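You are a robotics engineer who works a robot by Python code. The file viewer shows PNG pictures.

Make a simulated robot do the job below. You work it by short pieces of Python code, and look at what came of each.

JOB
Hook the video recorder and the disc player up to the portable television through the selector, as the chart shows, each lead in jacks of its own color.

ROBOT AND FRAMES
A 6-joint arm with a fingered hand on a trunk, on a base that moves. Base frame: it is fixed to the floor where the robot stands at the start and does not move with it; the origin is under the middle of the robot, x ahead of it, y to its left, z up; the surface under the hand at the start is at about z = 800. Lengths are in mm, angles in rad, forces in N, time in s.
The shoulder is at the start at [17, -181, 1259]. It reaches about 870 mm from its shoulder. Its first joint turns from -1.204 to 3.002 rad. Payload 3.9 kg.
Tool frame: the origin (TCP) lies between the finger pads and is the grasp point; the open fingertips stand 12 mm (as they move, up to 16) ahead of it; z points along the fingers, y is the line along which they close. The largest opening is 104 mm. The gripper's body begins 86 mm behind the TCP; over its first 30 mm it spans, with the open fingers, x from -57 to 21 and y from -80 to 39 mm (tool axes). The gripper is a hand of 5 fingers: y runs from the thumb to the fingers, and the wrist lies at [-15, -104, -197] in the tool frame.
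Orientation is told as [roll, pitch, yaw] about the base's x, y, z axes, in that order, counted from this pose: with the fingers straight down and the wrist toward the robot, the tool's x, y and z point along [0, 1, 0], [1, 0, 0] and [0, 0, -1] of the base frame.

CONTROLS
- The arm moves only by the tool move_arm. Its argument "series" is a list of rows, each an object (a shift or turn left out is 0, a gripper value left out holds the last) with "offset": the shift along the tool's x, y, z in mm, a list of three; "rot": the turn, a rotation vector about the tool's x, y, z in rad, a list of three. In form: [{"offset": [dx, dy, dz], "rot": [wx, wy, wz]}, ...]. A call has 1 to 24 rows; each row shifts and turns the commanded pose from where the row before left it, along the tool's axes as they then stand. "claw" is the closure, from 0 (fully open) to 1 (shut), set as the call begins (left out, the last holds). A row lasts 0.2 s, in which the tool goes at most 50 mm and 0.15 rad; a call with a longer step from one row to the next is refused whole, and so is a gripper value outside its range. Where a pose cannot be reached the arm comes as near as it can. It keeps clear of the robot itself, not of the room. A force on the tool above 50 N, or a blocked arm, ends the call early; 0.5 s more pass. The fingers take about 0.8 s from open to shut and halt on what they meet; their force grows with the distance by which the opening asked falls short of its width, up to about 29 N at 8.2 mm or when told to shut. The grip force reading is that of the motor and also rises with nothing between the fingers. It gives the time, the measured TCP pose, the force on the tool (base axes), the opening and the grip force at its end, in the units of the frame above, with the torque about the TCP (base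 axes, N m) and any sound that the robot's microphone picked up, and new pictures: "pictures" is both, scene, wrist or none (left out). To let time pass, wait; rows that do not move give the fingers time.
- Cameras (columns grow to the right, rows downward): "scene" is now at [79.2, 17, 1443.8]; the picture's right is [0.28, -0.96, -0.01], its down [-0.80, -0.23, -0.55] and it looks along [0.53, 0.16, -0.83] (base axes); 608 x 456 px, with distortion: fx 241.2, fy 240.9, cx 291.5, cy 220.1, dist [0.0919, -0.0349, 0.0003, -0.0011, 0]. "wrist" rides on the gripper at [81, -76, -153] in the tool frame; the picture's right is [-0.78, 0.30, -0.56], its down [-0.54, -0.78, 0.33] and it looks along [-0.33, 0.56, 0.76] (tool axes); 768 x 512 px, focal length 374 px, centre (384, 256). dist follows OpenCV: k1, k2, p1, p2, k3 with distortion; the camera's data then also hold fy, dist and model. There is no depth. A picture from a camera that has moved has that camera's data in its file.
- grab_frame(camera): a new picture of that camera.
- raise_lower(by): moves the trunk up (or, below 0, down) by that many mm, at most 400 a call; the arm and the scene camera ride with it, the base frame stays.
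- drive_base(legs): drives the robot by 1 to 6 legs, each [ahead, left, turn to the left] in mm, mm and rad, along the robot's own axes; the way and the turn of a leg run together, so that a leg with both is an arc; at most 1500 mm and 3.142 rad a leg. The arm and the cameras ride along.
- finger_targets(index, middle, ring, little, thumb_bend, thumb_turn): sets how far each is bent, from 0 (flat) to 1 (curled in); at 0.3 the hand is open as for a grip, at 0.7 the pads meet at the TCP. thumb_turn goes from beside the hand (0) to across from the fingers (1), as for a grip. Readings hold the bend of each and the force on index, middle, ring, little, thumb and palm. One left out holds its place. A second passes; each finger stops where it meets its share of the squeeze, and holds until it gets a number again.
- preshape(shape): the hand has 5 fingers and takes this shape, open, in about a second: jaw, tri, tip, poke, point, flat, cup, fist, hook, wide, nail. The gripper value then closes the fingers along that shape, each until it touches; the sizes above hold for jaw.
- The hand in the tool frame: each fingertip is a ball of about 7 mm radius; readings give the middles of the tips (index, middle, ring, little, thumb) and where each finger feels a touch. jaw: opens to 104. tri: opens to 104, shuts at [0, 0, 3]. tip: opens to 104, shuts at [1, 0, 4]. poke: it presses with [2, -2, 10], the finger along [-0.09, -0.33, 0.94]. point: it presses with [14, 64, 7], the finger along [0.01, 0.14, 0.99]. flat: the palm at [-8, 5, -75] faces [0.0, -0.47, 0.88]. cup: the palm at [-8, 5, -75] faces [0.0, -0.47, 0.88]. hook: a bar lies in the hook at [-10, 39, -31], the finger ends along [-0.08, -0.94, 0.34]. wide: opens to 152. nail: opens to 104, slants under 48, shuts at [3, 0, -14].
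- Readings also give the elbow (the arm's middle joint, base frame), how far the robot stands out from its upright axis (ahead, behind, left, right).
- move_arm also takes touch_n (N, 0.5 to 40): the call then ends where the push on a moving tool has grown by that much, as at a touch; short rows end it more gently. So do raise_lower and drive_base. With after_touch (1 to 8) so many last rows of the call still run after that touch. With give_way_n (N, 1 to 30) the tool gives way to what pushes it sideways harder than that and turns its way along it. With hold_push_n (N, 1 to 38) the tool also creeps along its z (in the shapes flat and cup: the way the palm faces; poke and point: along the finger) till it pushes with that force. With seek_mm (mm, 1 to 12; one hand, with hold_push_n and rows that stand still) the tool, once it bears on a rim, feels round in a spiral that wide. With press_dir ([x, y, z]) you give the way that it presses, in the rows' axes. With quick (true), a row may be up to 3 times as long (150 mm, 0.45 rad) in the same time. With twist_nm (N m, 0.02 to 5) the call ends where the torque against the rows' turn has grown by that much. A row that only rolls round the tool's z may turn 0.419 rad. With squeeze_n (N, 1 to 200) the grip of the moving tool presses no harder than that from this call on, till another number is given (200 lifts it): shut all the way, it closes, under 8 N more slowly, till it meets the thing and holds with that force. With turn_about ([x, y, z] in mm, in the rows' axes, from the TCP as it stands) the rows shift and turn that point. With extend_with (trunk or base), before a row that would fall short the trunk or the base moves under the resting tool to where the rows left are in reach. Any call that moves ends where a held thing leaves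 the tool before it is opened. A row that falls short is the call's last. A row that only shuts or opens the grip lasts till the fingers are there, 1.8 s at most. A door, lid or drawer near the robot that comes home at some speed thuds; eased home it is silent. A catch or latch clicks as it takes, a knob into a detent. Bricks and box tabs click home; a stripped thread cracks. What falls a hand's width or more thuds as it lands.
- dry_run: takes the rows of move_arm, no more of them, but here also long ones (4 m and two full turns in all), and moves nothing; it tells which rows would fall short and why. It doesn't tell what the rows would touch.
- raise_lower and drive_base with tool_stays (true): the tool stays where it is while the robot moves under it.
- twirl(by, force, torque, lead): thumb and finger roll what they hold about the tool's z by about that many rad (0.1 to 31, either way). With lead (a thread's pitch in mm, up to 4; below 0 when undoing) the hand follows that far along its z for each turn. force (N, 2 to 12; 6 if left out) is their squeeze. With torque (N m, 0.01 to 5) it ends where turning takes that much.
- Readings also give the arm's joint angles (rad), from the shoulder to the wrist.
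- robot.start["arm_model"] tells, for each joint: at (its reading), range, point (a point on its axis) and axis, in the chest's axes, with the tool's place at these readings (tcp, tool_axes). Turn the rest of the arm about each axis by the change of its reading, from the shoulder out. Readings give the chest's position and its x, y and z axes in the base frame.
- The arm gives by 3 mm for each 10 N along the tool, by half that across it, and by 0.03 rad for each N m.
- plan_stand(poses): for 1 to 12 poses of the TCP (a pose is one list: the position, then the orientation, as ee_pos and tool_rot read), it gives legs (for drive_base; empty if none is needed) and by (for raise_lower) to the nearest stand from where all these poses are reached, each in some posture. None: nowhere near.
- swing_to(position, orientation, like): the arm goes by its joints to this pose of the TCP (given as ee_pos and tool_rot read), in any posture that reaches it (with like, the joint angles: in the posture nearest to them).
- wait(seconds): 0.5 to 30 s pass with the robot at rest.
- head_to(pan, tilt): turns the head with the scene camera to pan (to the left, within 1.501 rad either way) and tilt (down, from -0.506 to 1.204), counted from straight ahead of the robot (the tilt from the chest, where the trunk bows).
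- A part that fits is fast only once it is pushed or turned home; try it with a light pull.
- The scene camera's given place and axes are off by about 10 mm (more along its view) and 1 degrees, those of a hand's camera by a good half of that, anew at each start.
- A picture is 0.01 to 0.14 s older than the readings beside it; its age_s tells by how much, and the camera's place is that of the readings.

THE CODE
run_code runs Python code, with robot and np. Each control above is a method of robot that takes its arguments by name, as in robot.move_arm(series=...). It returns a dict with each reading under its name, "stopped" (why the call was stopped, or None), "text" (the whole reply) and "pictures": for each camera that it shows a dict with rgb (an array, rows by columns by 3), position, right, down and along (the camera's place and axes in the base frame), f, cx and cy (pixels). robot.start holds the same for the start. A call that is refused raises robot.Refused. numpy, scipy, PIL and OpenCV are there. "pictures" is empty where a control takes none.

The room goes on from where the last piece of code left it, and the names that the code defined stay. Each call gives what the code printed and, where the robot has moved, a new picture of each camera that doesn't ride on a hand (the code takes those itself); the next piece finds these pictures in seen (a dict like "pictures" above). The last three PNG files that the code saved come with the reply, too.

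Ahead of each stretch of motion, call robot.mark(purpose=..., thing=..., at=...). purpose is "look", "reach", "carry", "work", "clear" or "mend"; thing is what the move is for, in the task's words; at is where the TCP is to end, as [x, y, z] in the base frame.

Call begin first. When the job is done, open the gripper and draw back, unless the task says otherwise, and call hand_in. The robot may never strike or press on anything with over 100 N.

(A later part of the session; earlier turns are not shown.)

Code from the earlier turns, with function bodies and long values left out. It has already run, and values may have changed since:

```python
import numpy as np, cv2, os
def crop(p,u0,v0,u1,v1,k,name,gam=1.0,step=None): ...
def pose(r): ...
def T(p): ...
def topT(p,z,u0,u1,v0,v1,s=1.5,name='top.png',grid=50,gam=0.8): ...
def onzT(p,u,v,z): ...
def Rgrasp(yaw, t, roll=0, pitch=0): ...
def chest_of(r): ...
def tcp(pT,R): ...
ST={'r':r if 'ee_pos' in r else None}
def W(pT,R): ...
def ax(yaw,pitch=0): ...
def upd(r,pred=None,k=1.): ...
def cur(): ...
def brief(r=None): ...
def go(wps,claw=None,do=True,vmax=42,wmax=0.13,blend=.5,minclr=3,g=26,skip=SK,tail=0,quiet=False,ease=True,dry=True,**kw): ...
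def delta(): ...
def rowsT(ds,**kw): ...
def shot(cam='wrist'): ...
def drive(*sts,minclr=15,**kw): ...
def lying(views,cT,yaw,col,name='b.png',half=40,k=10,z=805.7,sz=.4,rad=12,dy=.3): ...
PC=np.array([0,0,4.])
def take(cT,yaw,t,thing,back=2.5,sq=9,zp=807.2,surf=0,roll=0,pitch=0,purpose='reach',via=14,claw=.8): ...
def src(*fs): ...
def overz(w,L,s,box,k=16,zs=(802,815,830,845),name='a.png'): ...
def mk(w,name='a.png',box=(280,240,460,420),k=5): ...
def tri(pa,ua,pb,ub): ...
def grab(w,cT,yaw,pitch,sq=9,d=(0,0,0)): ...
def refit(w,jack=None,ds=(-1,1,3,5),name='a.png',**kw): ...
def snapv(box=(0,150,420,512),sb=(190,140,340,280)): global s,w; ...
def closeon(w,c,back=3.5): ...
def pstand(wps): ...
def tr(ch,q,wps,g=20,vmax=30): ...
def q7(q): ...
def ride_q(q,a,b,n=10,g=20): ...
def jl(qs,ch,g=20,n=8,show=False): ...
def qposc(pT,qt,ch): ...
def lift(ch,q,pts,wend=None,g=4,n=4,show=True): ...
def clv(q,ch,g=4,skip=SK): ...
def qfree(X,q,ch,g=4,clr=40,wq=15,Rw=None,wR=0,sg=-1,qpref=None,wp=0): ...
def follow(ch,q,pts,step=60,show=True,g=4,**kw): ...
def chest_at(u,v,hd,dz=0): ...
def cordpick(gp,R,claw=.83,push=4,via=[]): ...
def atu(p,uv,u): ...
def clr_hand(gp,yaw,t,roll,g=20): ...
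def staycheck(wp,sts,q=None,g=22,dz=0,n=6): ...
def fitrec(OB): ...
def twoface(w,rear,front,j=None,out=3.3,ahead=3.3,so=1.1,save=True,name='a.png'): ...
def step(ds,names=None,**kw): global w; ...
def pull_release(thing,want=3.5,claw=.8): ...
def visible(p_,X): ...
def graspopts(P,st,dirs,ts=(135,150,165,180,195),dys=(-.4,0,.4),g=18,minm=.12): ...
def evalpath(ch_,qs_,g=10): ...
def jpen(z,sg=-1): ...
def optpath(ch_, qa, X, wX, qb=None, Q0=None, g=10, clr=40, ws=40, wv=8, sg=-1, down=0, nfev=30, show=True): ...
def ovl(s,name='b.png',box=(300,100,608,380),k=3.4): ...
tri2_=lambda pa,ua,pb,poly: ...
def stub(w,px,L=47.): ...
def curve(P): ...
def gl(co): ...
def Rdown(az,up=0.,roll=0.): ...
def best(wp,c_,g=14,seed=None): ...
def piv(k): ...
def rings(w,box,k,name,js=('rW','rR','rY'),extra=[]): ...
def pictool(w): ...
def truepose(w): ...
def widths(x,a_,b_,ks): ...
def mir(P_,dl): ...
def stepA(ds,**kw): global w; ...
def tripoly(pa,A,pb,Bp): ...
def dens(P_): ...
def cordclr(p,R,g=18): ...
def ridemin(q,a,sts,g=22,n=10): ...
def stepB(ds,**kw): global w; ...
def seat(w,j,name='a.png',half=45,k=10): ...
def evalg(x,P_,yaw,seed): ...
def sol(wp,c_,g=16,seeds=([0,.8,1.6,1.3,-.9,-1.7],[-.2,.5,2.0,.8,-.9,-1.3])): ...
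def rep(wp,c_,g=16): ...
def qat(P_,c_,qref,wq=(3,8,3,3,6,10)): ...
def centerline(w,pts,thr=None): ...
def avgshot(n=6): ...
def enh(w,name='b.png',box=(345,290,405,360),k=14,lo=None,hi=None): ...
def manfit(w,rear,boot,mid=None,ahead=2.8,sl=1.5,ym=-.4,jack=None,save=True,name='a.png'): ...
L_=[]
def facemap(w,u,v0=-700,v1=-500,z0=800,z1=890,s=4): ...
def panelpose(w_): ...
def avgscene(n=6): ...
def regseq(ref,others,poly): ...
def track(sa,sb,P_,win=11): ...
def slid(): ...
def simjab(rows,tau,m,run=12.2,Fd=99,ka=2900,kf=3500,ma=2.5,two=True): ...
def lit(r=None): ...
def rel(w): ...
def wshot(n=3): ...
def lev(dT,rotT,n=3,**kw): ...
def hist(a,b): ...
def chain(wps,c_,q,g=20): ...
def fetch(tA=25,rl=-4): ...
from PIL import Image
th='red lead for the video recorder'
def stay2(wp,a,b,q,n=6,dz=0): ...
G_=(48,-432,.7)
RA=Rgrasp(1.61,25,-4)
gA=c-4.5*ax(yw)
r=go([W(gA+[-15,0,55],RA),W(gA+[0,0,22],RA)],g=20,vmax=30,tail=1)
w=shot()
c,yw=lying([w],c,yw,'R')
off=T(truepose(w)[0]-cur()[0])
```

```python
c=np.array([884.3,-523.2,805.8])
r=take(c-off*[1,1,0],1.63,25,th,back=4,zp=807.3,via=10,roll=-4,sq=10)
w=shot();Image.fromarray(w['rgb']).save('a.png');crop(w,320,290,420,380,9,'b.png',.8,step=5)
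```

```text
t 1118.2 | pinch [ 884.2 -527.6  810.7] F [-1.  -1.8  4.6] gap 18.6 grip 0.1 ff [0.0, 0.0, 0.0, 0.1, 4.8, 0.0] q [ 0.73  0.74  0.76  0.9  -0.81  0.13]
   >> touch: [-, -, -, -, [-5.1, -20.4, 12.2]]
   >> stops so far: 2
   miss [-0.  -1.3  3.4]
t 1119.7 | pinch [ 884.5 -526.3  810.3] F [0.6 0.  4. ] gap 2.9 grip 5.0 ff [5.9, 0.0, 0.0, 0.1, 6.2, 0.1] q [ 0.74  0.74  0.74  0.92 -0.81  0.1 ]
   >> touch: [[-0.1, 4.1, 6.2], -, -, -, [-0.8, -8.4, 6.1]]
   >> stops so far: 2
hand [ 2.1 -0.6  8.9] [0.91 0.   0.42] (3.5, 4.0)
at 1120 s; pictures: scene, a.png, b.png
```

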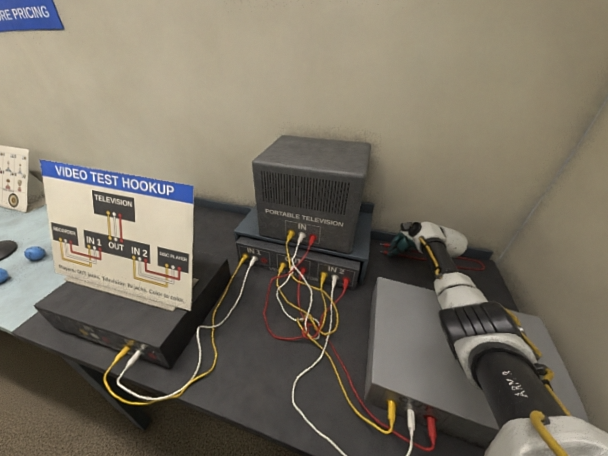

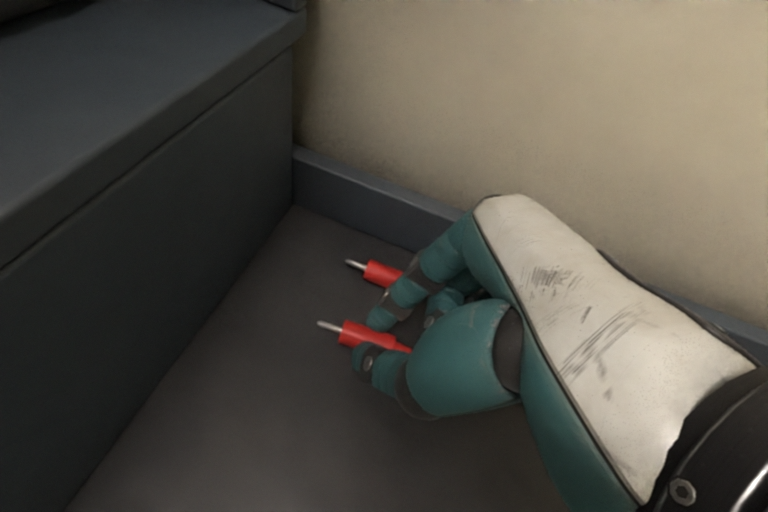

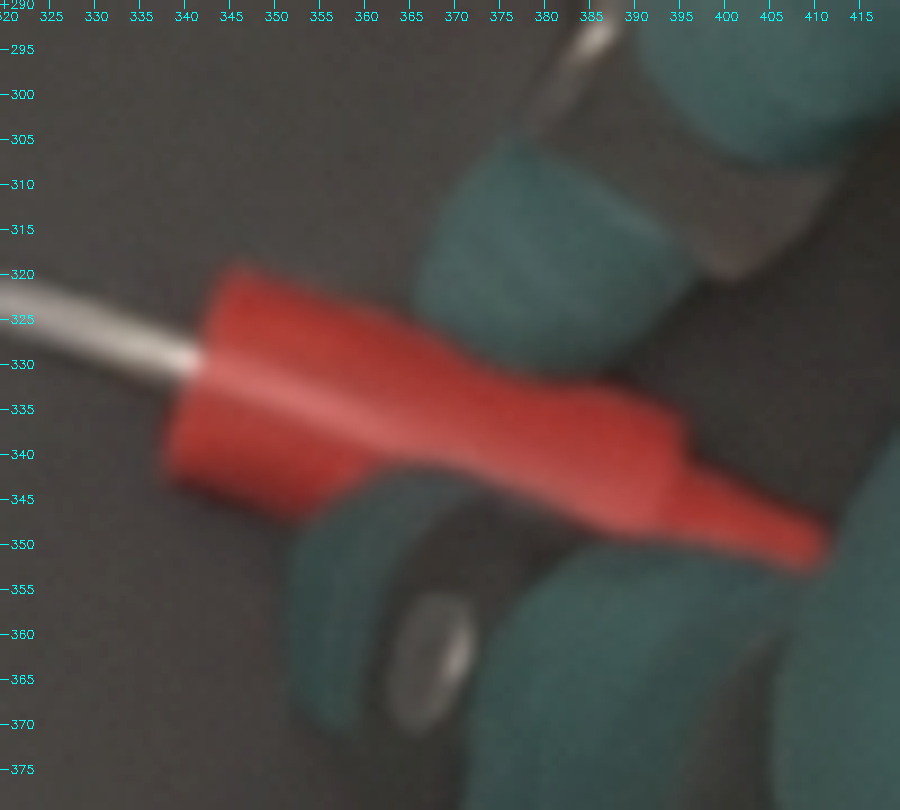

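```python
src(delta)
print(ST['r']['fingertips'],ST['r']['bend'])
prev=False
for t_,n,r_ in L_:
    h=min(r_['finger forces'][0],r_['finger forces'][4])>2.5
    if h and not prev:
        p_,R_=pose(r_);yy=T(R_[:,1]);yw_=np.arctan2(-yy[0],yy[1]);tt=np.degrees(np.arctan2(T(R_[:,2])@ax(yw_),T(R_[:,2])[2]))
        tl=[l for l in r_['text'].split('\n') if l.startswith('touch')]
        print(round(t_),T(p_+R_@PC).round(1),round(tt),r_['finger_gap'],r_['finger_force'],r_['finger forces'][0],tl[0][7:] if tl else '')
    prev=h
```

```text
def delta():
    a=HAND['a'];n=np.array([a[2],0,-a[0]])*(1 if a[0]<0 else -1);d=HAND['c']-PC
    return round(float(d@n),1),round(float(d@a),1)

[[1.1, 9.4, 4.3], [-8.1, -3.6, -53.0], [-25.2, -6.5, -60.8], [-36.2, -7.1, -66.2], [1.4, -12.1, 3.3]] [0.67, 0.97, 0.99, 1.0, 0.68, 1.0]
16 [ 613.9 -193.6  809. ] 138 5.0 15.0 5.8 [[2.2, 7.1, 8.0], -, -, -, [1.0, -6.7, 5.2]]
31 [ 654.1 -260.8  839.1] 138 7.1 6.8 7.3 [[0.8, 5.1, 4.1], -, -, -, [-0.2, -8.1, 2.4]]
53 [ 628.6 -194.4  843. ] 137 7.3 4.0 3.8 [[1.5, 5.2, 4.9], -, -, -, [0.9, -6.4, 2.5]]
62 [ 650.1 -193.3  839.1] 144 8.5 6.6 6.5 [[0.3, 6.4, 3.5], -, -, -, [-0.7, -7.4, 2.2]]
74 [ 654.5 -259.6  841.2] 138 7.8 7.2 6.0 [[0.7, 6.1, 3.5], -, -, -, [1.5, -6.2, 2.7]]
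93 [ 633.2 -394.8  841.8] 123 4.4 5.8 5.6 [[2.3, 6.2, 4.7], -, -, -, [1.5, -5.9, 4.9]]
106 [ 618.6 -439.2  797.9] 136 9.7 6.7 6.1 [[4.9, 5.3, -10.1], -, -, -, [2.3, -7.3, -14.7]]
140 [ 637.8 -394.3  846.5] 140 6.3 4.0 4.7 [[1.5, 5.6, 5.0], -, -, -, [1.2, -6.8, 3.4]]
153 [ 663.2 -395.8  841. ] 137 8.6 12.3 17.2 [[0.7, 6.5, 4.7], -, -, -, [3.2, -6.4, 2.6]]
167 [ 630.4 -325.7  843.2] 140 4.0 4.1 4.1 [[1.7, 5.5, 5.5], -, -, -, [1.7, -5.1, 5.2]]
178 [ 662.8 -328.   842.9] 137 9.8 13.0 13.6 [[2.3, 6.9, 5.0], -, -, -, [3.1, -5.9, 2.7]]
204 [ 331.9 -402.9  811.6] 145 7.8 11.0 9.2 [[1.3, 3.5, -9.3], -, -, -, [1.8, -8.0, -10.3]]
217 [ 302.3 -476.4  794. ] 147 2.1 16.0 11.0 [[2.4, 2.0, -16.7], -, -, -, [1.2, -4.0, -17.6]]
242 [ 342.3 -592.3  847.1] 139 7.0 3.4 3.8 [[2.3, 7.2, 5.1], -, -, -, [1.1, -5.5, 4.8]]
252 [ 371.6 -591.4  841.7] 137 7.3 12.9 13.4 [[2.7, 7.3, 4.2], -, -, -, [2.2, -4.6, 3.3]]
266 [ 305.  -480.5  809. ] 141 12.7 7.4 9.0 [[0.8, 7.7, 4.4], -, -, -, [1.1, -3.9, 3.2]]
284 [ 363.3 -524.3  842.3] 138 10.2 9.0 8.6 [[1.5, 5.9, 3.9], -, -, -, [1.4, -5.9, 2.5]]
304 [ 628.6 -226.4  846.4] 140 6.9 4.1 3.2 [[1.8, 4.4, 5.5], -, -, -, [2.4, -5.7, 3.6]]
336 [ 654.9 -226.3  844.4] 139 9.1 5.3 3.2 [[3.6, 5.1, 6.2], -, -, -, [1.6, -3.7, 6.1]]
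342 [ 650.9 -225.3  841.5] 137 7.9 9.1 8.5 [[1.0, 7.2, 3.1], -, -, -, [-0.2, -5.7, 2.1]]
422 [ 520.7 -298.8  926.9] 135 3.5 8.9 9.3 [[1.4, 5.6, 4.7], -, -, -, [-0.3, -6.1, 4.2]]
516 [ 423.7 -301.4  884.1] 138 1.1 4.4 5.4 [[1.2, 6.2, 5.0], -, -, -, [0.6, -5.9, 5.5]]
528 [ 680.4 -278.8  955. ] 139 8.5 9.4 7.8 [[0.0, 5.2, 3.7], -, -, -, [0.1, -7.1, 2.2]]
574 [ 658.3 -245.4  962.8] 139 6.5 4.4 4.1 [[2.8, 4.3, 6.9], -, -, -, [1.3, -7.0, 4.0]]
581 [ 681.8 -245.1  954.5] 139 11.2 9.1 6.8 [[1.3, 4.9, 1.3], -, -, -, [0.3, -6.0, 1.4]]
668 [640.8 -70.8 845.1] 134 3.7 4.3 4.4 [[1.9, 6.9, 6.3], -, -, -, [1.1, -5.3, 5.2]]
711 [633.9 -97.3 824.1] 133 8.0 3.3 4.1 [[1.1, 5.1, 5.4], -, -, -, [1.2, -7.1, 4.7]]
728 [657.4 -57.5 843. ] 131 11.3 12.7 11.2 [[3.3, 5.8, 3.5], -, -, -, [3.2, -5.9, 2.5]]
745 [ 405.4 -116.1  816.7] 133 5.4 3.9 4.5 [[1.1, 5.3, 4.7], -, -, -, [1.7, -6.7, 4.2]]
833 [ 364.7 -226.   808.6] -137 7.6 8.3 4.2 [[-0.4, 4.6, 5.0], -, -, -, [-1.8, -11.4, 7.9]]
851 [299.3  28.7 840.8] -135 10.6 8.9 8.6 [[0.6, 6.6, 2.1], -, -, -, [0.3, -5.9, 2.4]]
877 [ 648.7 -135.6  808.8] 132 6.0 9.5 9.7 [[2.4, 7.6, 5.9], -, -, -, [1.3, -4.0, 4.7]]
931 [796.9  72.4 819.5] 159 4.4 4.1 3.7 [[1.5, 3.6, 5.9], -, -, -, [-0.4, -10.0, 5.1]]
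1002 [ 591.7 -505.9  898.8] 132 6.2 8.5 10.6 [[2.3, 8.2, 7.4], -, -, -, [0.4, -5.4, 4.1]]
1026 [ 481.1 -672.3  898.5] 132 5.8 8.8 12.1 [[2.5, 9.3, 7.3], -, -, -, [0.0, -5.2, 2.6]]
at 1120 s; pictures: none, as the robot has not moved
```

```python
ch=chest_of(ST['r']);qn=np.array(ST['r']['joint angles']);print(ch[0])
for yw_,t_,ro in [(1.63,25,2),(1.63,25,4),(1.6,25,4),(1.6,22,4),(1.58,22,5),(1.6,20,4)]:
    print(yw_,t_,ro);chain([W([884.5,-527,807.3],Rgrasp(yw_,t_,ro))],ch,qn)
p_,R_=pose(ST['r']);print(T(R_.T).round(3))
```

```text
[ 147.6 -418.6 1203.2]
1.63 25 2
     [ 884. -527.  807.] 9.1 [ 1.15  0.69  0.16  0.86 -0.81 -0.2 ] 0.12 (18.0, 'curl', 'lip') (37.0, 'palm', 'wallB')
1.63 25 4
     [ 884. -527.  807.] 15.7 [ 1.28  0.68  0.03  0.81 -0.78 -0.26] 0.0 (18.0, 'curl', 'lip') (36.0, 'palm', 'wallB')
1.6 25 4
     [ 884. -527.  807.] 11.8 [ 0.98  0.7   0.42  0.83 -0.87  0.02] 0.38 (18.0, 'curl', 'lip') (36.0, 'idx', 'wallB')
1.6 22 4
     [ 884. -527.  807.] 11.4 [ 1.02  0.68  0.38  0.75 -0.88  0.01] 0.34 (18.0, 'curl', 'lip') (36.0, 'idx', 'wallB')
1.58 22 5
     [ 884. -527.  807.] 4.5 [ 0.95  0.68  0.49  0.73 -0.9   0.11] 0.45 (18.0, 'curl', 'lip') (36.0, 'idx', 'wallB')
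1.6 20 4
     [ 884. -527.  807.] 5.8 [ 1.16  0.66  0.17  0.68 -0.8  -0.07] 0.13 (18.0, 'curl', 'lip') (36.0, 'idx', 'wallB')
[[-0.085  0.903  0.42 ]
 [ 0.996  0.06   0.072]
 [ 0.04   0.425 -0.905]]
at 1120 s; pictures: none, as the robot has not moved
```

```python
ST['est']=pose(ST['r'])
wD=W([838,-524,810.6],Rgrasp(1.66,27,4))
chain([wD,W([838,-524,807.3],Rgrasp(1.66,27,4))],ch,qn)
robot.mark(purpose='carry',thing=th,at=wD[0].tolist())
r=go([wD],vmax=11,tail=1,minclr=0,g=10)
w=shot();Image.fromarray(w['rgb']).save('a.png');crop(w,320,290,420,380,9,'b.png',.8,step=5)
```

```text
[ 838. -524.  811.] 0.0 [ 0.57  0.8   0.97  0.99 -0.97  0.27] 0.93 (52.0, 'elbow', 'disc') (63.0, 'palm', 'lip')
     [ 838. -524.  807.] 0.0 [ 0.57  0.79  0.96  0.99 -0.96  0.26] 0.92 (50.0, 'elbow', 'disc') (62.0, 'palm', 'lip')
rows 6 ik err 0.0 jump 0.06 q end [ 0.57  0.8   0.    0.97  0.99 -0.97  0.27] [(26.0, 'curl', 'lip', 0), (45.0, 'curl', 'wallB', 0), (45.0, 'palm', 'table', 4), (52.0, 'elbow', 'disc', 3)]
t 1121.6 | pinch [ 838.7 -524.5  810.1] F [ 0.7 -0.4  3.6] gap 3.9 grip 6.1 ff [6.9, 0.1, 0.0, 0.1, 5.1, 0.0] q [ 0.54  0.8   1.02  0.98 -0.97  0.32]
   >> touch: [[-0.1, 4.2, 5.8], -, -, -, [0.1, -6.7, 5.8]]
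   >> stops so far: 2
at 1122 s; pictures: scene, a.png, b.png
```

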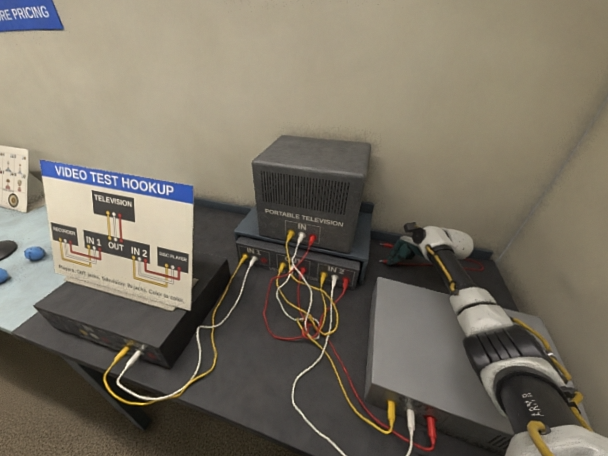

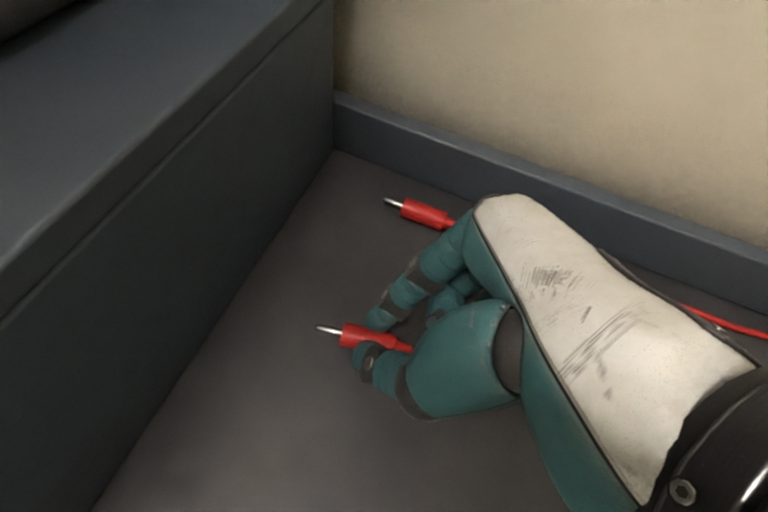

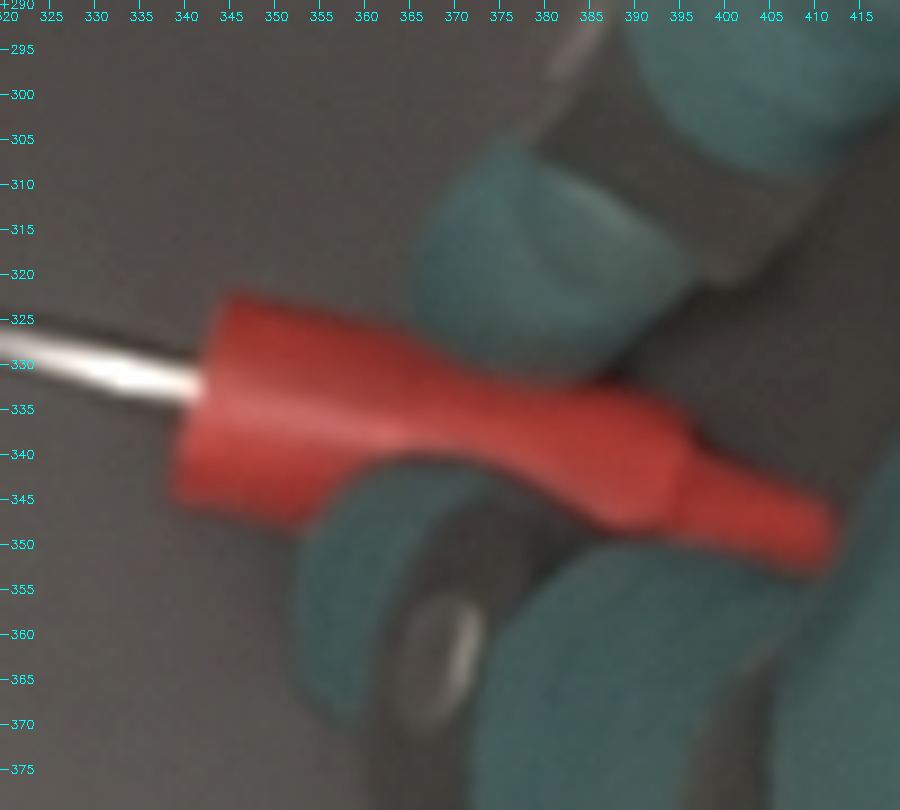

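```python
robot.mark(purpose='reach',thing=th,at=W([838,-524,808],Rgrasp(1.66,27,4))[0].tolist())
r=rowsT([[0,0,-1.3],[0,0,-1.2],[0,0,0]],claw=.87)
r=rowsT([[0,0,0]]*3,claw=1.0,squeeze_n=9)
print(r['fingertips'])
w=shot();crop(w,320,290,420,380,9,'b.png',.8,step=5)
```

```text
t 1122.6 | pinch [ 837.9 -522.7  808. ] F [-0.3  0.1  5.3] gap 13.0 grip 0.0 ff [5.0, 0.0, 0.0, 0.0, 0.2, 0.0] q [ 0.55  0.8   1.    0.98 -0.97  0.3 ]
   >> touch: [[-4.0, 10.7, 11.1], -, -, -, -]
   >> stops so far: 2
t 1123.9 | pinch [ 837.5 -524.   809.5] F [0.8 0.1 4.9] gap 9.4 grip 9.7 ff [9.6, 0.0, 0.0, 0.1, 7.4, 0.0] q [ 0.55  0.8   1.    0.98 -0.97  0.3 ]
   >> touch: [[-1.4, 4.5, 4.9], -, -, -, [0.6, -6.8, 4.2]]
   >> stops so far: 2
[[1.6, 8.3, 4.1], [-7.6, -4.2, -52.7], [-25.3, -6.7, -61.0], [-36.5, -7.1, -66.8], [0.2, -12.7, 3.1]]
at 1124 s; pictures: scene, b.png
```

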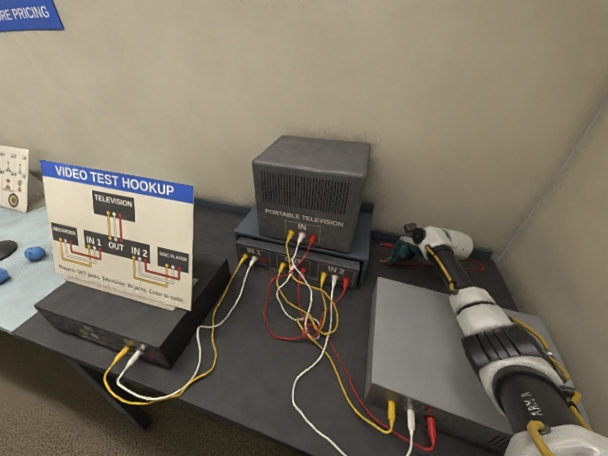

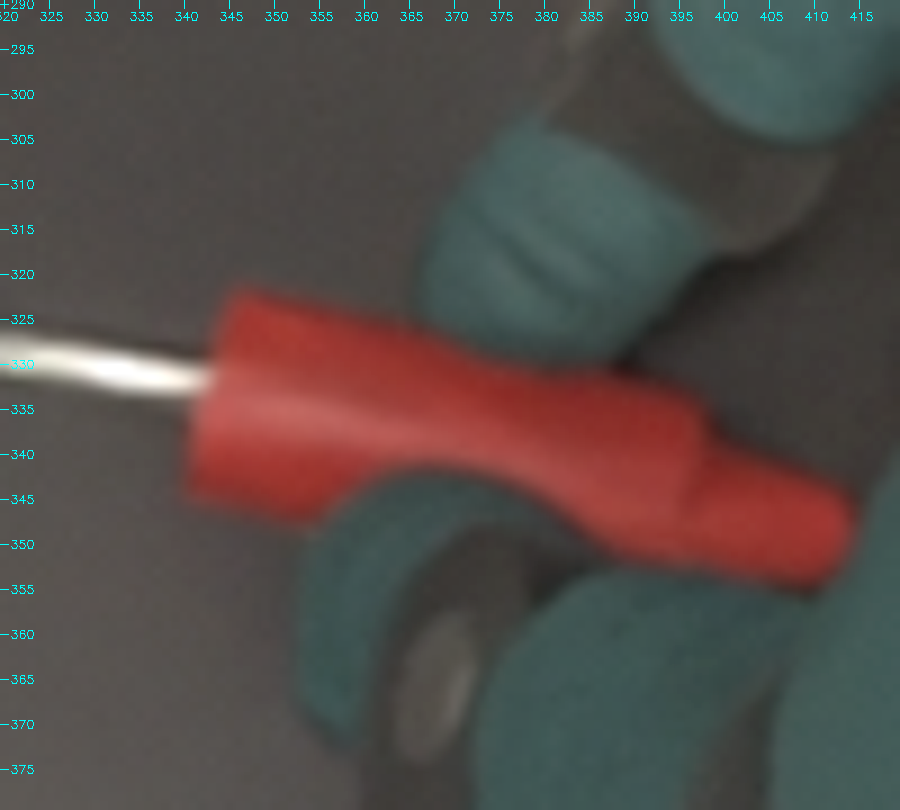

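```python
wl1=W([836,-527,845],Rgrasp(1.66,29,3));wl2=W([815,-535,930],Rgrasp(1.68,30,0))
ch=chest_of(ST['r']);qn=np.array(ST['r']['joint angles'])
q2=chain([wl1,wl2],ch,qn)
for S_ in [(0,-400,.33),(0,-410,.35)]:
    q3=stay2(wl2,(43,-434,.697),S_,q2,dz=-55,n=4)
    q3=chain([W([740,-535,925],Rgrasp(1.9,28)),W([660,-535,920],Rgrasp(2.15,24)),W([590,-535,915],Rgrasp(2.3,20)),W([530,-535,899],Rgrasp(2.45,15))],chest_at(*S_,-55),q3)
```

```text
[ 836. -527.  845.] 0.0 [ 0.51  0.87  1.1   1.06 -0.99  0.36] 1.02 (63.0, 'elbow', 'disc') (69.0, 'curl', 'lip')
     [ 815. -535.  930.] 0.0 [ 0.28  1.14  1.42  1.24 -0.92  0.59] 1.09 (55.0, 'elbow', 'wallR') (90.0, 'idx', 'shelf')
    [  43.  -434.     0.7] 0.0 [ 0.29  1.13  1.42  1.23 -0.93  0.6 ] 1.08 (55.0, 'elbow', 'wallR')
    [  28.67 -422.67    0.57] 0.0 [ 0.69  0.8   1.2   0.98 -1.17  0.36] 0.84 (73.0, 'elbow', 'disc')
    [  14.33 -411.33    0.45] 0.0 [ 0.98  0.58  0.9   0.82 -1.21  0.14] 0.8 (90.0, 'idx', 'shelf')
    [   0.   -400.      0.33] 9.4 [ 1.52  0.39  0.03  0.71 -0.93 -0.26] 0.0 (90.0, 'idx', 'shelf')
     [ 740. -535.  925.] 1124.1 [ 2.97  0.63  0.03  0.33 -0.7  -3.  ] 0.0 (-68.0, 'hub', 'wallR') (64.0, 'thb', 'disc')
     [ 660. -535.  920.] 316.8 [-1.15  2.42  1.12  0.8   0.8  -3.  ] 0.0 (38.0, 'idx', 'disc') (78.0, 'idx', 'shelf')
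     [ 590. -535.  915.] 353.3 [-1.    2.28  1.42  0.62  0.62 -3.  ] 0.0 (33.0, 'idx', 'disc') (68.0, 'elbow', 'wallR')
     [ 530. -535.  899.] 371.6 [-0.9   2.16  1.61  0.4   0.49 -3.  ] 0.0 (17.0, 'idx', 'disc') (33.0, 'elbow', 'wallR')
    [  43.  -434.     0.7] 0.0 [ 0.29  1.13  1.42  1.23 -0.93  0.6 ] 1.08 (55.0, 'elbow', 'wallR')
    [  28.67 -426.      0.58] 0.0 [ 0.68  0.81  1.21  0.98 -1.17  0.37] 0.84 (73.0, 'elbow', 'disc')
    [  14.33 -418.      0.47] 0.0 [ 0.96  0.59  0.93  0.82 -1.21  0.17] 0.8 (90.0, 'idx', 'shelf')
    [   0.   -410.      0.35] 5.9 [ 1.33  0.41  0.35  0.71 -1.06 -0.1 ] 0.31 (90.0, 'idx', 'shelf')
     [ 740. -535.  925.] 0.0 [ 0.92  0.5   1.07  0.89 -1.38 -0.  ] 0.63 (64.0, 'thb', 'disc') (83.0, 'idx', 'shelf')
     [ 660. -535.  920.] 0.0 [ 0.69  0.6   1.45  1.07 -1.52 -0.04] 0.49 (38.0, 'idx', 'disc') (78.0, 'idx', 'shelf')
     [ 590. -535.  915.] 0.0 [ 0.46  0.72  1.76  1.21 -1.5  -0.01] 0.51 (33.0, 'idx', 'disc') (66.0, 'elbow', 'wallR')
     [ 530. -535.  899.] 0.0 [ 0.25  0.85  1.99  1.28 -1.4  -0.05] 0.52 (17.0, 'idx', 'disc') (20.0, 'elbow', 'wallR')
at 1124 s; pictures: none, as the robot has not moved
```

```python
wl2=W([803,-542,930],Rgrasp(1.7,27,0))
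q2=chain([wl1,wl2],ch,qn)
for S_ in [(8,-395,.34),(10,-385,.36),(15,-390,.3)]:
    q3=stay2(wl2,(43,-434,.697),S_,q2,dz=-55,n=3)
    q3=chain([W([730,-540,925],Rgrasp(1.9,25)),W([590,-535,915],Rgrasp(2.3,17)),W([530,-535,899],Rgrasp(2.45,10)),W([702,-650,880],Rgrasp(-.7,165)),W([720,-620,1100],Rgrasp(-.7,150))],chest_at(*S_,-55),q3)
```

```text
[ 836. -527.  845.] 0.0 [ 0.51  0.87  1.1   1.06 -0.99  0.36] 1.02 (63.0, 'elbow', 'disc') (69.0, 'curl', 'lip')
     [ 803. -542.  930.] 0.0 [ 0.18  1.21  1.49  1.25 -0.88  0.64] 1.02 (38.0, 'elbow', 'wallR') (96.0, 'idx', 'shelf')
    [  43.  -434.     0.7] 0.0 [ 0.19  1.2   1.49  1.24 -0.89  0.64] 1.03 (38.0, 'elbow', 'wallR')
    [  25.5  -414.5     0.52] 0.0 [ 0.75  0.73  1.19  0.9  -1.24  0.29] 0.77 (70.0, 'elbow', 'disc')
    [   8.   -395.      0.34] 0.0 [ 1.14  0.44  0.7   0.7  -1.2  -0.01] 0.66 (96.0, 'idx', 'shelf')
     [ 730. -540.  925.] 0.0 [ 0.84  0.53  1.21  0.89 -1.41  0.03] 0.6 (57.0, 'thb', 'disc') (88.0, 'idx', 'shelf')
     [ 590. -535.  915.] 0.0 [ 0.42  0.76  1.82  1.2  -1.48 -0.01] 0.53 (33.0, 'idx', 'disc') (65.0, 'elbow', 'wallR')
     [ 530. -535.  899.] 0.0 [ 0.18  0.91  2.07  1.24 -1.33 -0.04] 0.44 (14.0, 'elbow', 'wallR') (17.0, 'idx', 'disc')
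     [ 702. -650.  880.] 0.0 [ 0.55  0.69  1.47  0.84 -1.31 -0.67] 0.7 (5.0, 'thb', 'disc') (92.0, 'elbow', 'wallR')
     [ 720. -620. 1100.] 0.0 [ 0.95  0.57  1.64  0.54 -1.71 -0.69] 0.3 (89.0, 'elbow', 'disc') (138.0, 'elbow', 'p_dR')
    [  43.  -434.     0.7] 0.0 [ 0.19  1.2   1.49  1.24 -0.89  0.64] 1.03 (38.0, 'elbow', 'wallR')
    [  26.5  -409.5     0.53] 0.0 [ 0.73  0.76  1.2   0.93 -1.23  0.3 ] 0.78 (71.0, 'elbow', 'disc')
    [  10.   -385.      0.36] 0.0 [ 1.1   0.49  0.75  0.74 -1.22  0.01] 0.72 (96.0, 'idx', 'shelf')
     [ 730. -540.  925.] 0.0 [ 0.8   0.59  1.24  0.94 -1.4   0.04] 0.61 (57.0, 'thb', 'disc') (88.0, 'idx', 'shelf')
     [ 590. -535.  915.] 0.0 [ 0.35  0.87  1.83  1.28 -1.4   0.  ] 0.61 (33.0, 'idx', 'disc') (51.0, 'elbow', 'wallR')
     [ 530. -535.  899.] 0.0 [ 0.07  1.08  2.08  1.33 -1.17 -0.01] 0.43 (-8.0, 'elbow', 'wallR') (17.0, 'idx', 'disc')
     [ 702. -650.  880.] 0.0 [ 0.5   0.76  1.49  0.9  -1.27 -0.65] 0.74 (5.0, 'thb', 'disc') (85.0, 'elbow', 'wallR')
     [ 720. -620. 1100.] 0.0 [ 0.91  0.66  1.67  0.61 -1.69 -0.66] 0.32 (91.0, 'elbow', 'disc') (142.0, 'elbow', 'wallR')
    [  43.  -434.     0.7] 0.0 [ 0.19  1.2   1.49  1.24 -0.89  0.64] 1.03 (38.0, 'elbow', 'wallR')
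    [  29.  -412.     0.5] 0.0 [ 0.76  0.7   1.19  0.88 -1.25  0.28] 0.76 (68.0, 'elbow', 'disc')
    [  15.  -390.     0.3] 0.0 [ 1.15  0.4   0.7   0.69 -1.21 -0.01] 0.66 (96.0, 'idx', 'shelf')
     [ 730. -540.  925.] 0.0 [ 0.85  0.49  1.21  0.86 -1.43  0.01] 0.58 (57.0, 'thb', 'disc') (88.0, 'idx', 'shelf')
     [ 590. -535.  915.] 0.0 [ 0.45  0.69  1.81  1.16 -1.54 -0.04] 0.47 (33.0, 'idx', 'disc') (80.0, 'elbow', 'wallR')
     [ 530. -535.  899.] 0.0 [ 0.23  0.82  2.07  1.2  -1.43 -0.07] 0.45 (17.0, 'idx', 'disc') (33.0, 'elbow', 'wallR')
     [ 702. -650.  880.] 0.0 [ 0.58  0.64  1.46  0.81 -1.34 -0.71] 0.67 (5.0, 'thb', 'disc') (103.0, 'elbow', 'wallR')
     [ 720. -620. 1100.] 0.0 [ 0.97  0.52  1.64  0.51 -1.72 -0.72] 0.29 (88.0, 'elbow', 'disc') (134.0, 'elbow', 'p_dR')
at 1124 s; pictures: none, as the robot has not moved
```

```python
wl2=W([806,-540,930],Rgrasp(1.69,27,0))
robot.mark(purpose='carry',thing=th,at=W([540,-535,899],Rgrasp(2.45,10))[0].tolist())
r=go([wl1,wl2],vmax=20,g=10,minclr=0)
w=shot();Image.fromarray(w['rgb']).save('a.png');crop(w,320,290,420,380,9,'b.png',.8,step=5)
```

```text
rows 9 ik err 0.0 jump 0.08 q end [ 0.21  1.18  0.    1.48  1.22 -0.9   0.64] [(43.0, 'elbow', 'wallR', 8), (50.0, 'palm', 'table', 0), (54.0, 'elbow', 'disc', 0), (64.0, 'curl', 'lip', 0)]
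t 1126.3 | pinch [ 804.4 -540.4  927.7] F [-0.7 -0.2  0.5] gap 8.0 grip 4.0 ff [3.1, 0.0, 0.0, 0.0, 3.2, 0.1] q [ 0.17  1.21  1.51  1.22 -0.88  0.68]
   >> touch: [[-0.1, 3.7, 5.6], -, -, -, [0.4, -8.0, 4.7]]
   >> stops so far: 2
at 1126 s; pictures: scene, a.png, b.png
```

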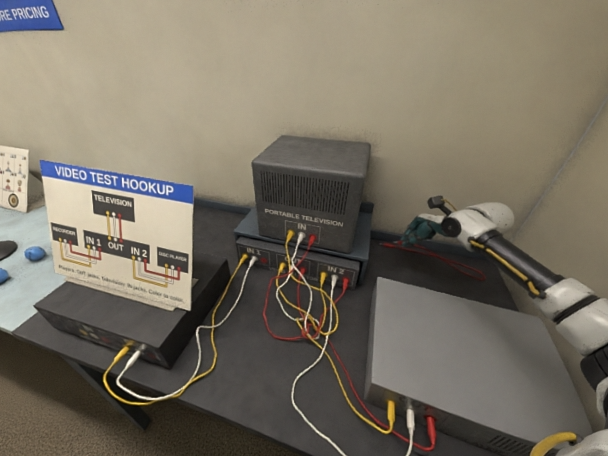

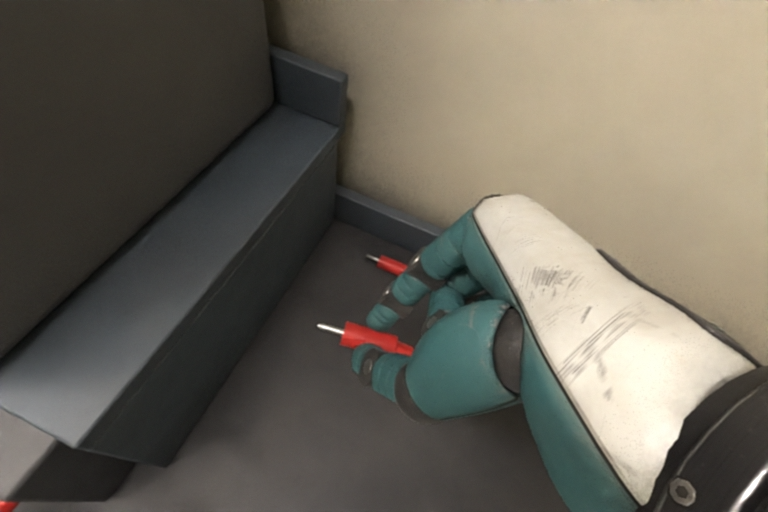

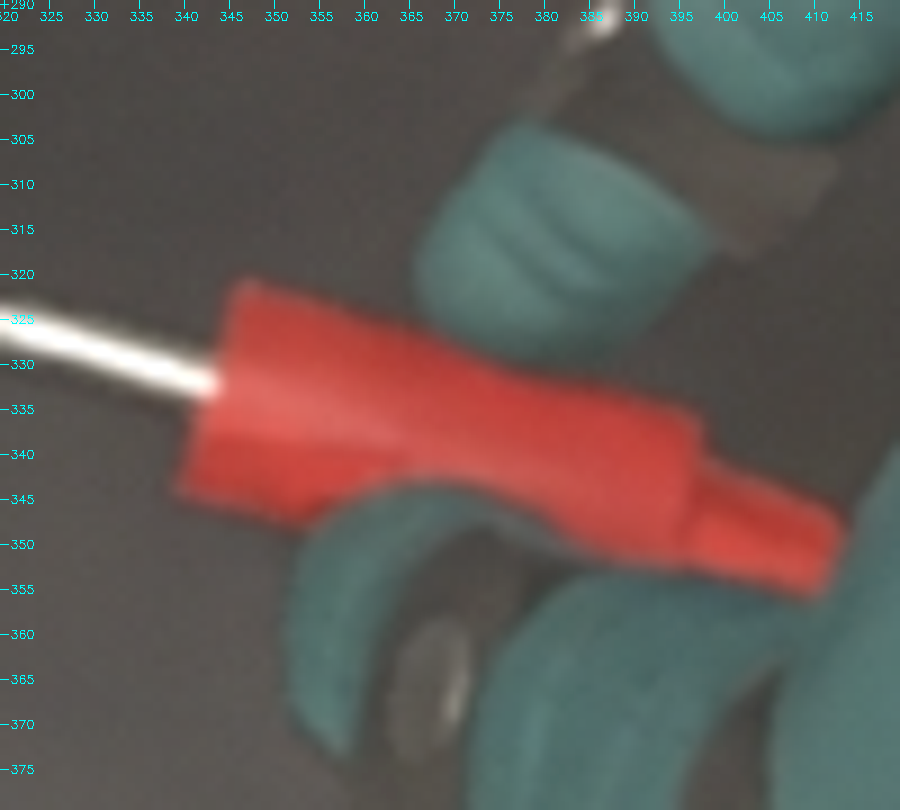

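```python
Sc=(13,-392,.29)
q3=stay2(cur(),(43,-434,.697),Sc,np.array(ST['r']['joint angles']),dz=-55,n=3)
r=drive(Sc,tool_stays=True);ST['est']=pose(r)
w=shot();s=r['pictures']['scene'];crop(w,320,290,420,380,9,'b.png',.8,step=5);crop(s,300,180,500,330,6,'a.png',.7,step=10)
```

```text
[  43.  -434.     0.7] 0.0 [ 0.2   1.18  1.49  1.22 -0.89  0.65] 1.03 (40.0, 'elbow', 'wallR')
    [  28.   -413.      0.49] 0.0 [ 0.78  0.68  1.18  0.86 -1.24  0.29] 0.77 (68.0, 'elbow', 'disc')
    [  13.   -392.      0.29] 0.0 [ 1.18  0.38  0.64  0.67 -1.17 -0.02] 0.6 (94.0, 'idx', 'shelf')
t 1130.3 | pinch [ 805.7 -544.9  926.7] F [-0.6 -0.7  0.1] gap 8.0 grip 3.3 ff [3.0, 0.1, 0.0, 0.0, 2.9, 0.0] q [ 1.15  0.38  0.7   0.66 -1.2   0.  ]
   >> touch: [[0.2, 3.7, 5.1], -, -, -, [-0.6, -7.5, 5.1]]
   >> stops so far: 2
   base [  18. -390.] 0.283
at 1130 s; pictures: scene, b.png, a.png
```

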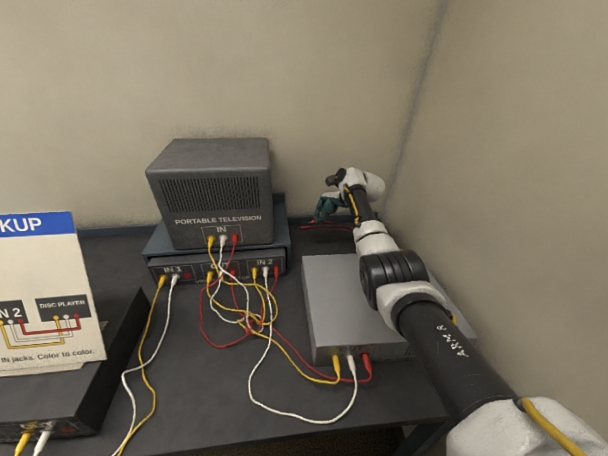

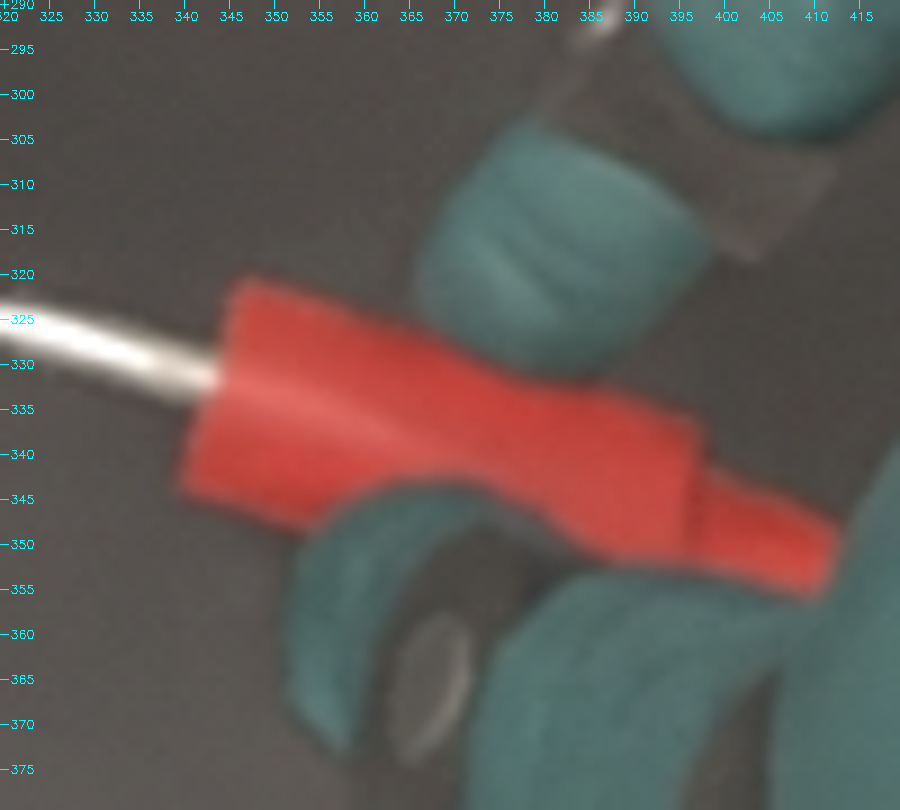

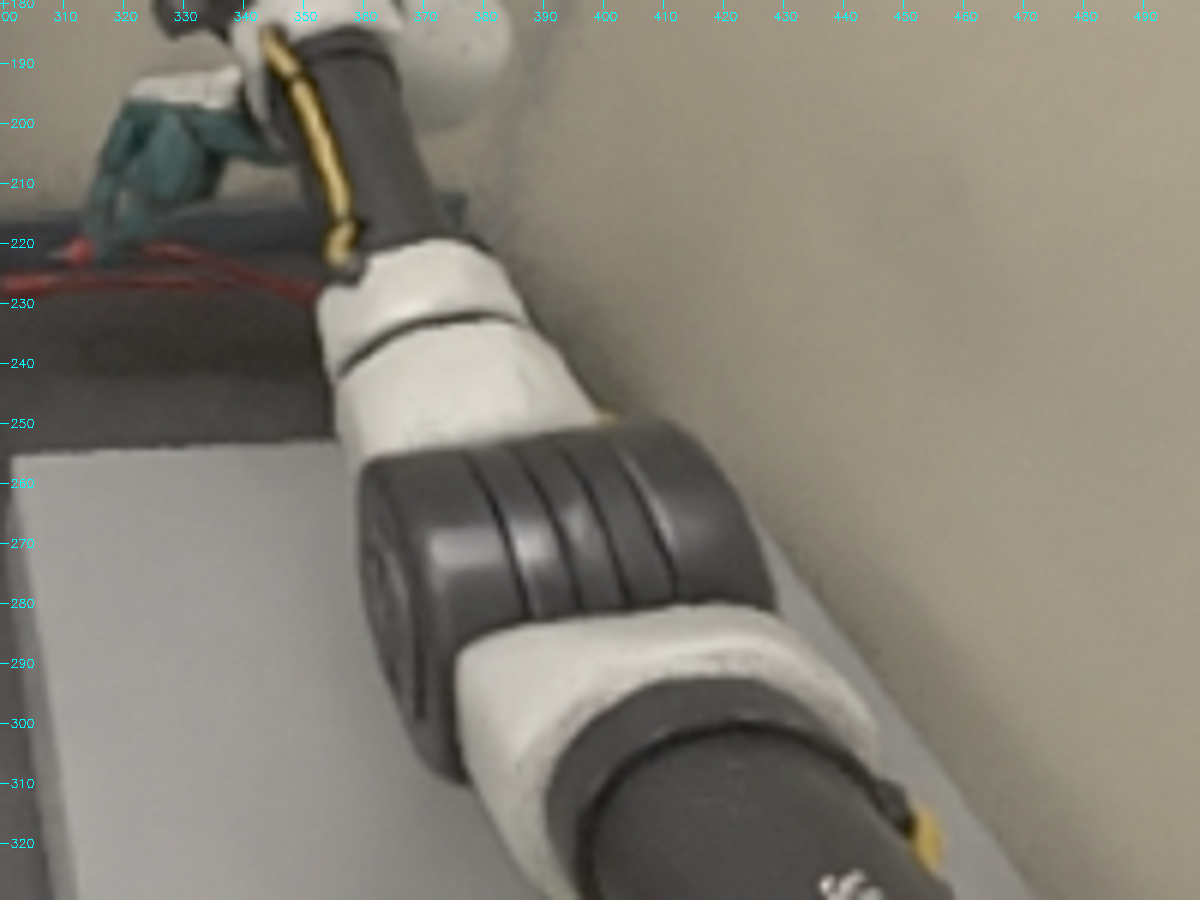

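```python
ch=chest_of(ST['r']);qn=np.array(ST['r']['joint angles'])
wps=[W([740,-542,928],Rgrasp(2.02,25)),W([660,-538,926],Rgrasp(2.24,22)),W([590,-535,918],Rgrasp(2.38,19)),W([540,-533,905],Rgrasp(2.45,17))]
chain(wps+[W([540,-533,899],Rgrasp(2.45,17))],ch,qn)
ps=go(wps,do=False,vmax=20,g=10)
```

```text
[ 740. -542.  928.] 0.0 [ 1.    0.46  0.98  0.89 -1.46 -0.2 ] 0.54 (67.0, 'thb', 'disc') (88.0, 'idx', 'shelf')
     [ 660. -538.  926.] 0.0 [ 0.74  0.56  1.42  1.08 -1.61 -0.17] 0.39 (44.0, 'idx', 'disc') (80.0, 'idx', 'shelf')
     [ 590. -535.  918.] 0.0 [ 0.51  0.67  1.74  1.23 -1.6  -0.13] 0.4 (36.0, 'idx', 'disc') (90.0, 'elbow', 'wallR')
     [ 540. -533.  905.] 0.0 [ 0.33  0.78  1.94  1.31 -1.5  -0.1 ] 0.51 (23.0, 'idx', 'disc') (49.0, 'elbow', 'wallR')
     [ 540. -533.  899.] 0.0 [ 0.32  0.77  1.93  1.3  -1.5  -0.11] 0.51 (17.0, 'idx', 'disc') (51.0, 'elbow', 'wallR')
rows 15 ik err 0.0 jump 0.11 q end [ 0.33  0.78  0.    1.94  1.31 -1.5  -0.1 ] [(23.0, 'idx', 'disc', 14), (49.0, 'elbow', 'wallR', 14), (83.0, 'idx', 'shelf', 6), (99.0, 'elbow', 'p_dR', 7)]
every row is in reach
at 1130 s; pictures: scene
```

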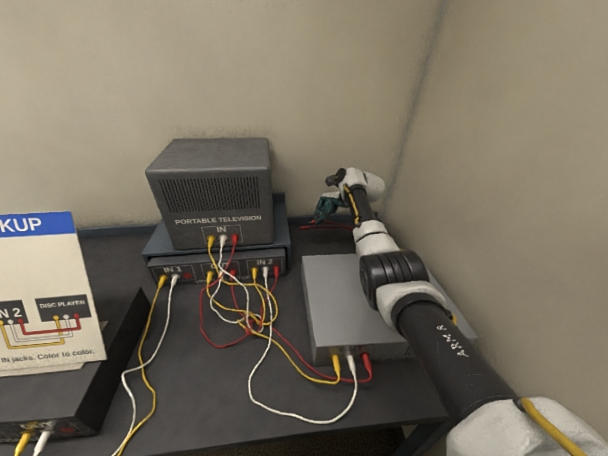

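```python
r=go(wps,vmax=22,g=10)
w=shot();s=robot.grab_frame(camera='scene')['pictures']['scene'];Image.fromarray(w['rgb']).save('b.png');crop(s,280,190,480,340,6,'a.png',.7,step=10)
```

```text
rows 14 ik err 0.0 jump 0.12 q end [ 0.33  0.78  0.    1.94  1.31 -1.5  -0.1 ] [(23.0, 'idx', 'disc', 13), (49.0, 'elbow', 'wallR', 13), (83.0, 'idx', 'shelf', 6), (99.0, 'elbow', 'p_dR', 7)]
t 1132.2 | pinch [ 702.1 -538.7  927.5] F [ 0.3 -0.7 -0.4] gap 0.0 grip 5.5 ff [0.0, 0.1, 0.0, 0.0, 0.0, 0.0] q [ 0.85  0.49  1.25  0.96 -1.56 -0.16]
   >> heard: thud
   >> stops so far: 2
   >> stopped in row 7: the held thing left the tool; the commanded pose is now the measured one
   miss [162.1  -6.3  22.4]
at 1132 s; pictures: scene, b.png, a.png
```

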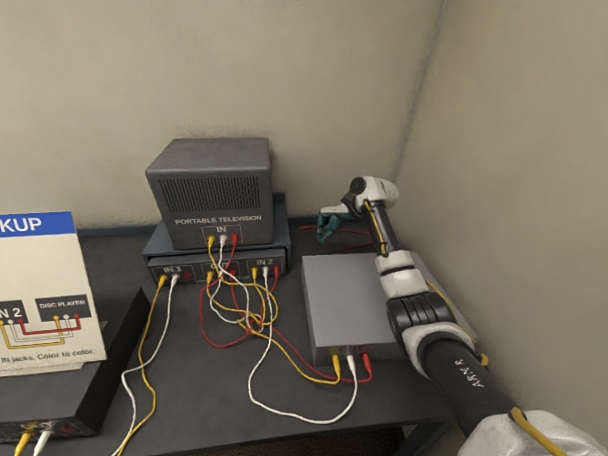

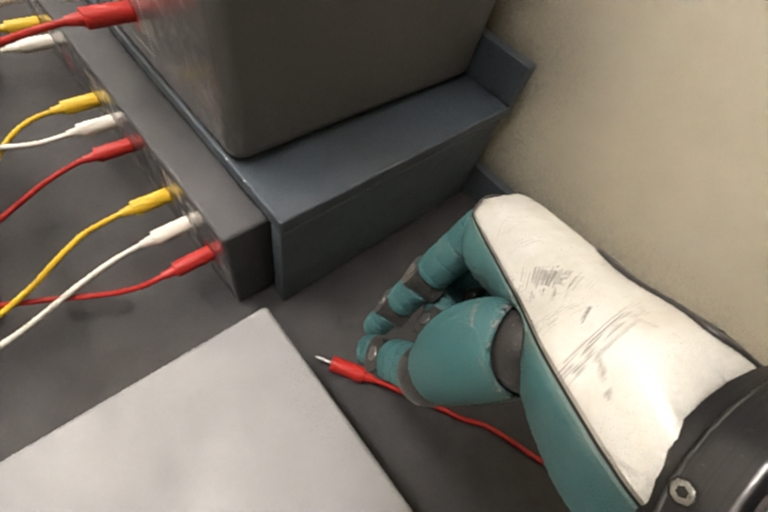

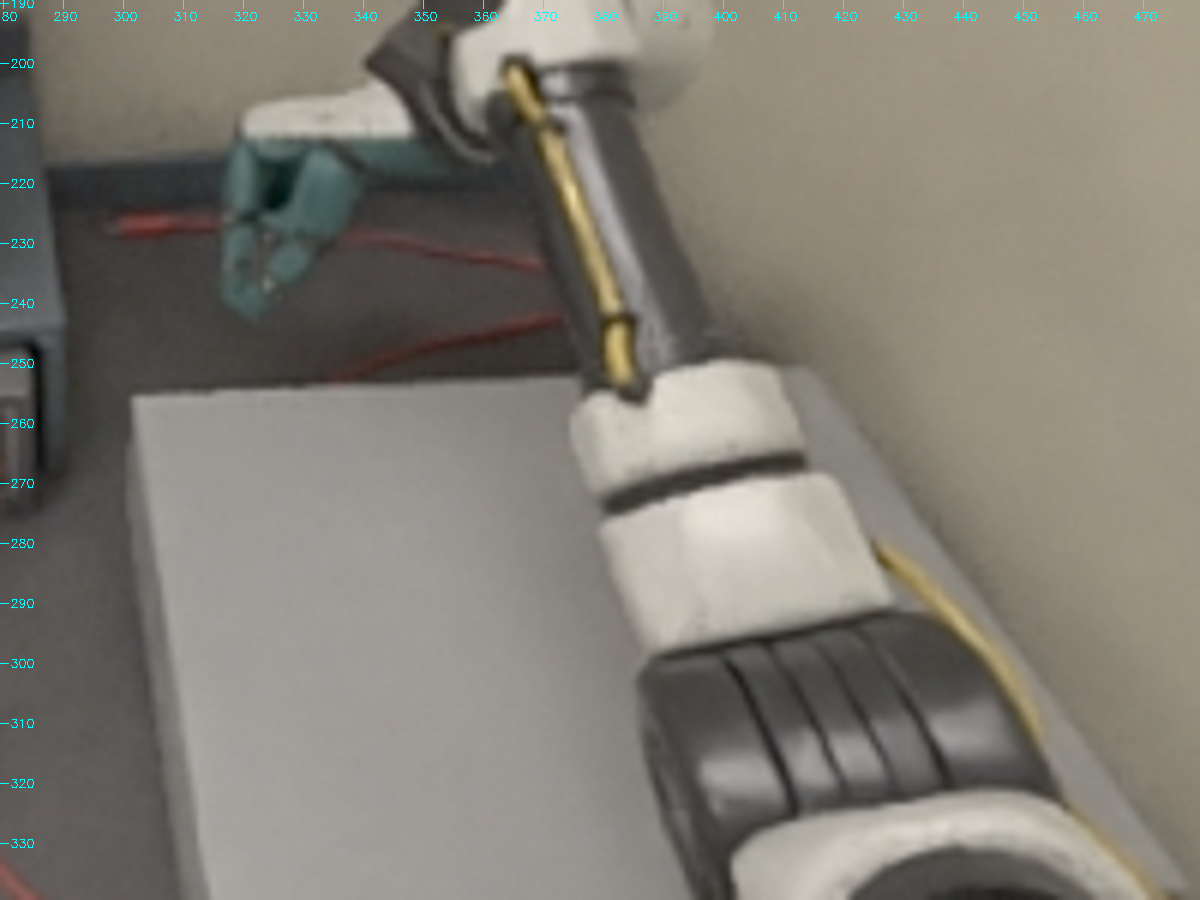

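```python
ST['est']=pose(ST['r'])
c0=onzT(w,349,369,805.7);print(c0,onzT(w,316,356,805.7),[onzT(w,*x,802).round() for x in [(400,391),(440,409),(485,426),(540,460)]])
print([onzT(s,*x,802).round() for x in [(304,227),(337,229),(370,234),(373,243),(350,247)]])
print('disc corner',onzT(w,266,308,890),onzT(w,410,510,890))
c,yw=lying([w],c0,2.1,'R')
im=topT(s,802,700,960,-870,-440,s=2.5,name='a.png')
```

```text
[ 712.927 -527.904  805.7  ] [ 698.415 -503.421  805.7  ] [array([ 736., -567.,  802.]), array([ 752., -598.,  802.]), array([ 772., -631.,  802.]), array([ 789., -678.,  802.])]
[array([ 933., -524.,  802.]), array([ 908., -658.,  802.]), array([ 864., -782.,  802.]), array([ 810., -773.,  802.]), array([ 795., -680.,  802.])]
disc corner [ 673.21  -479.667  890.   ] [ 670.843 -612.321  890.   ]
lying [ 711.9 -526.9  805.8] yaw 2.096 pitch -0.016 n [44]
at 1132 s; pictures: b.png, a.png
```

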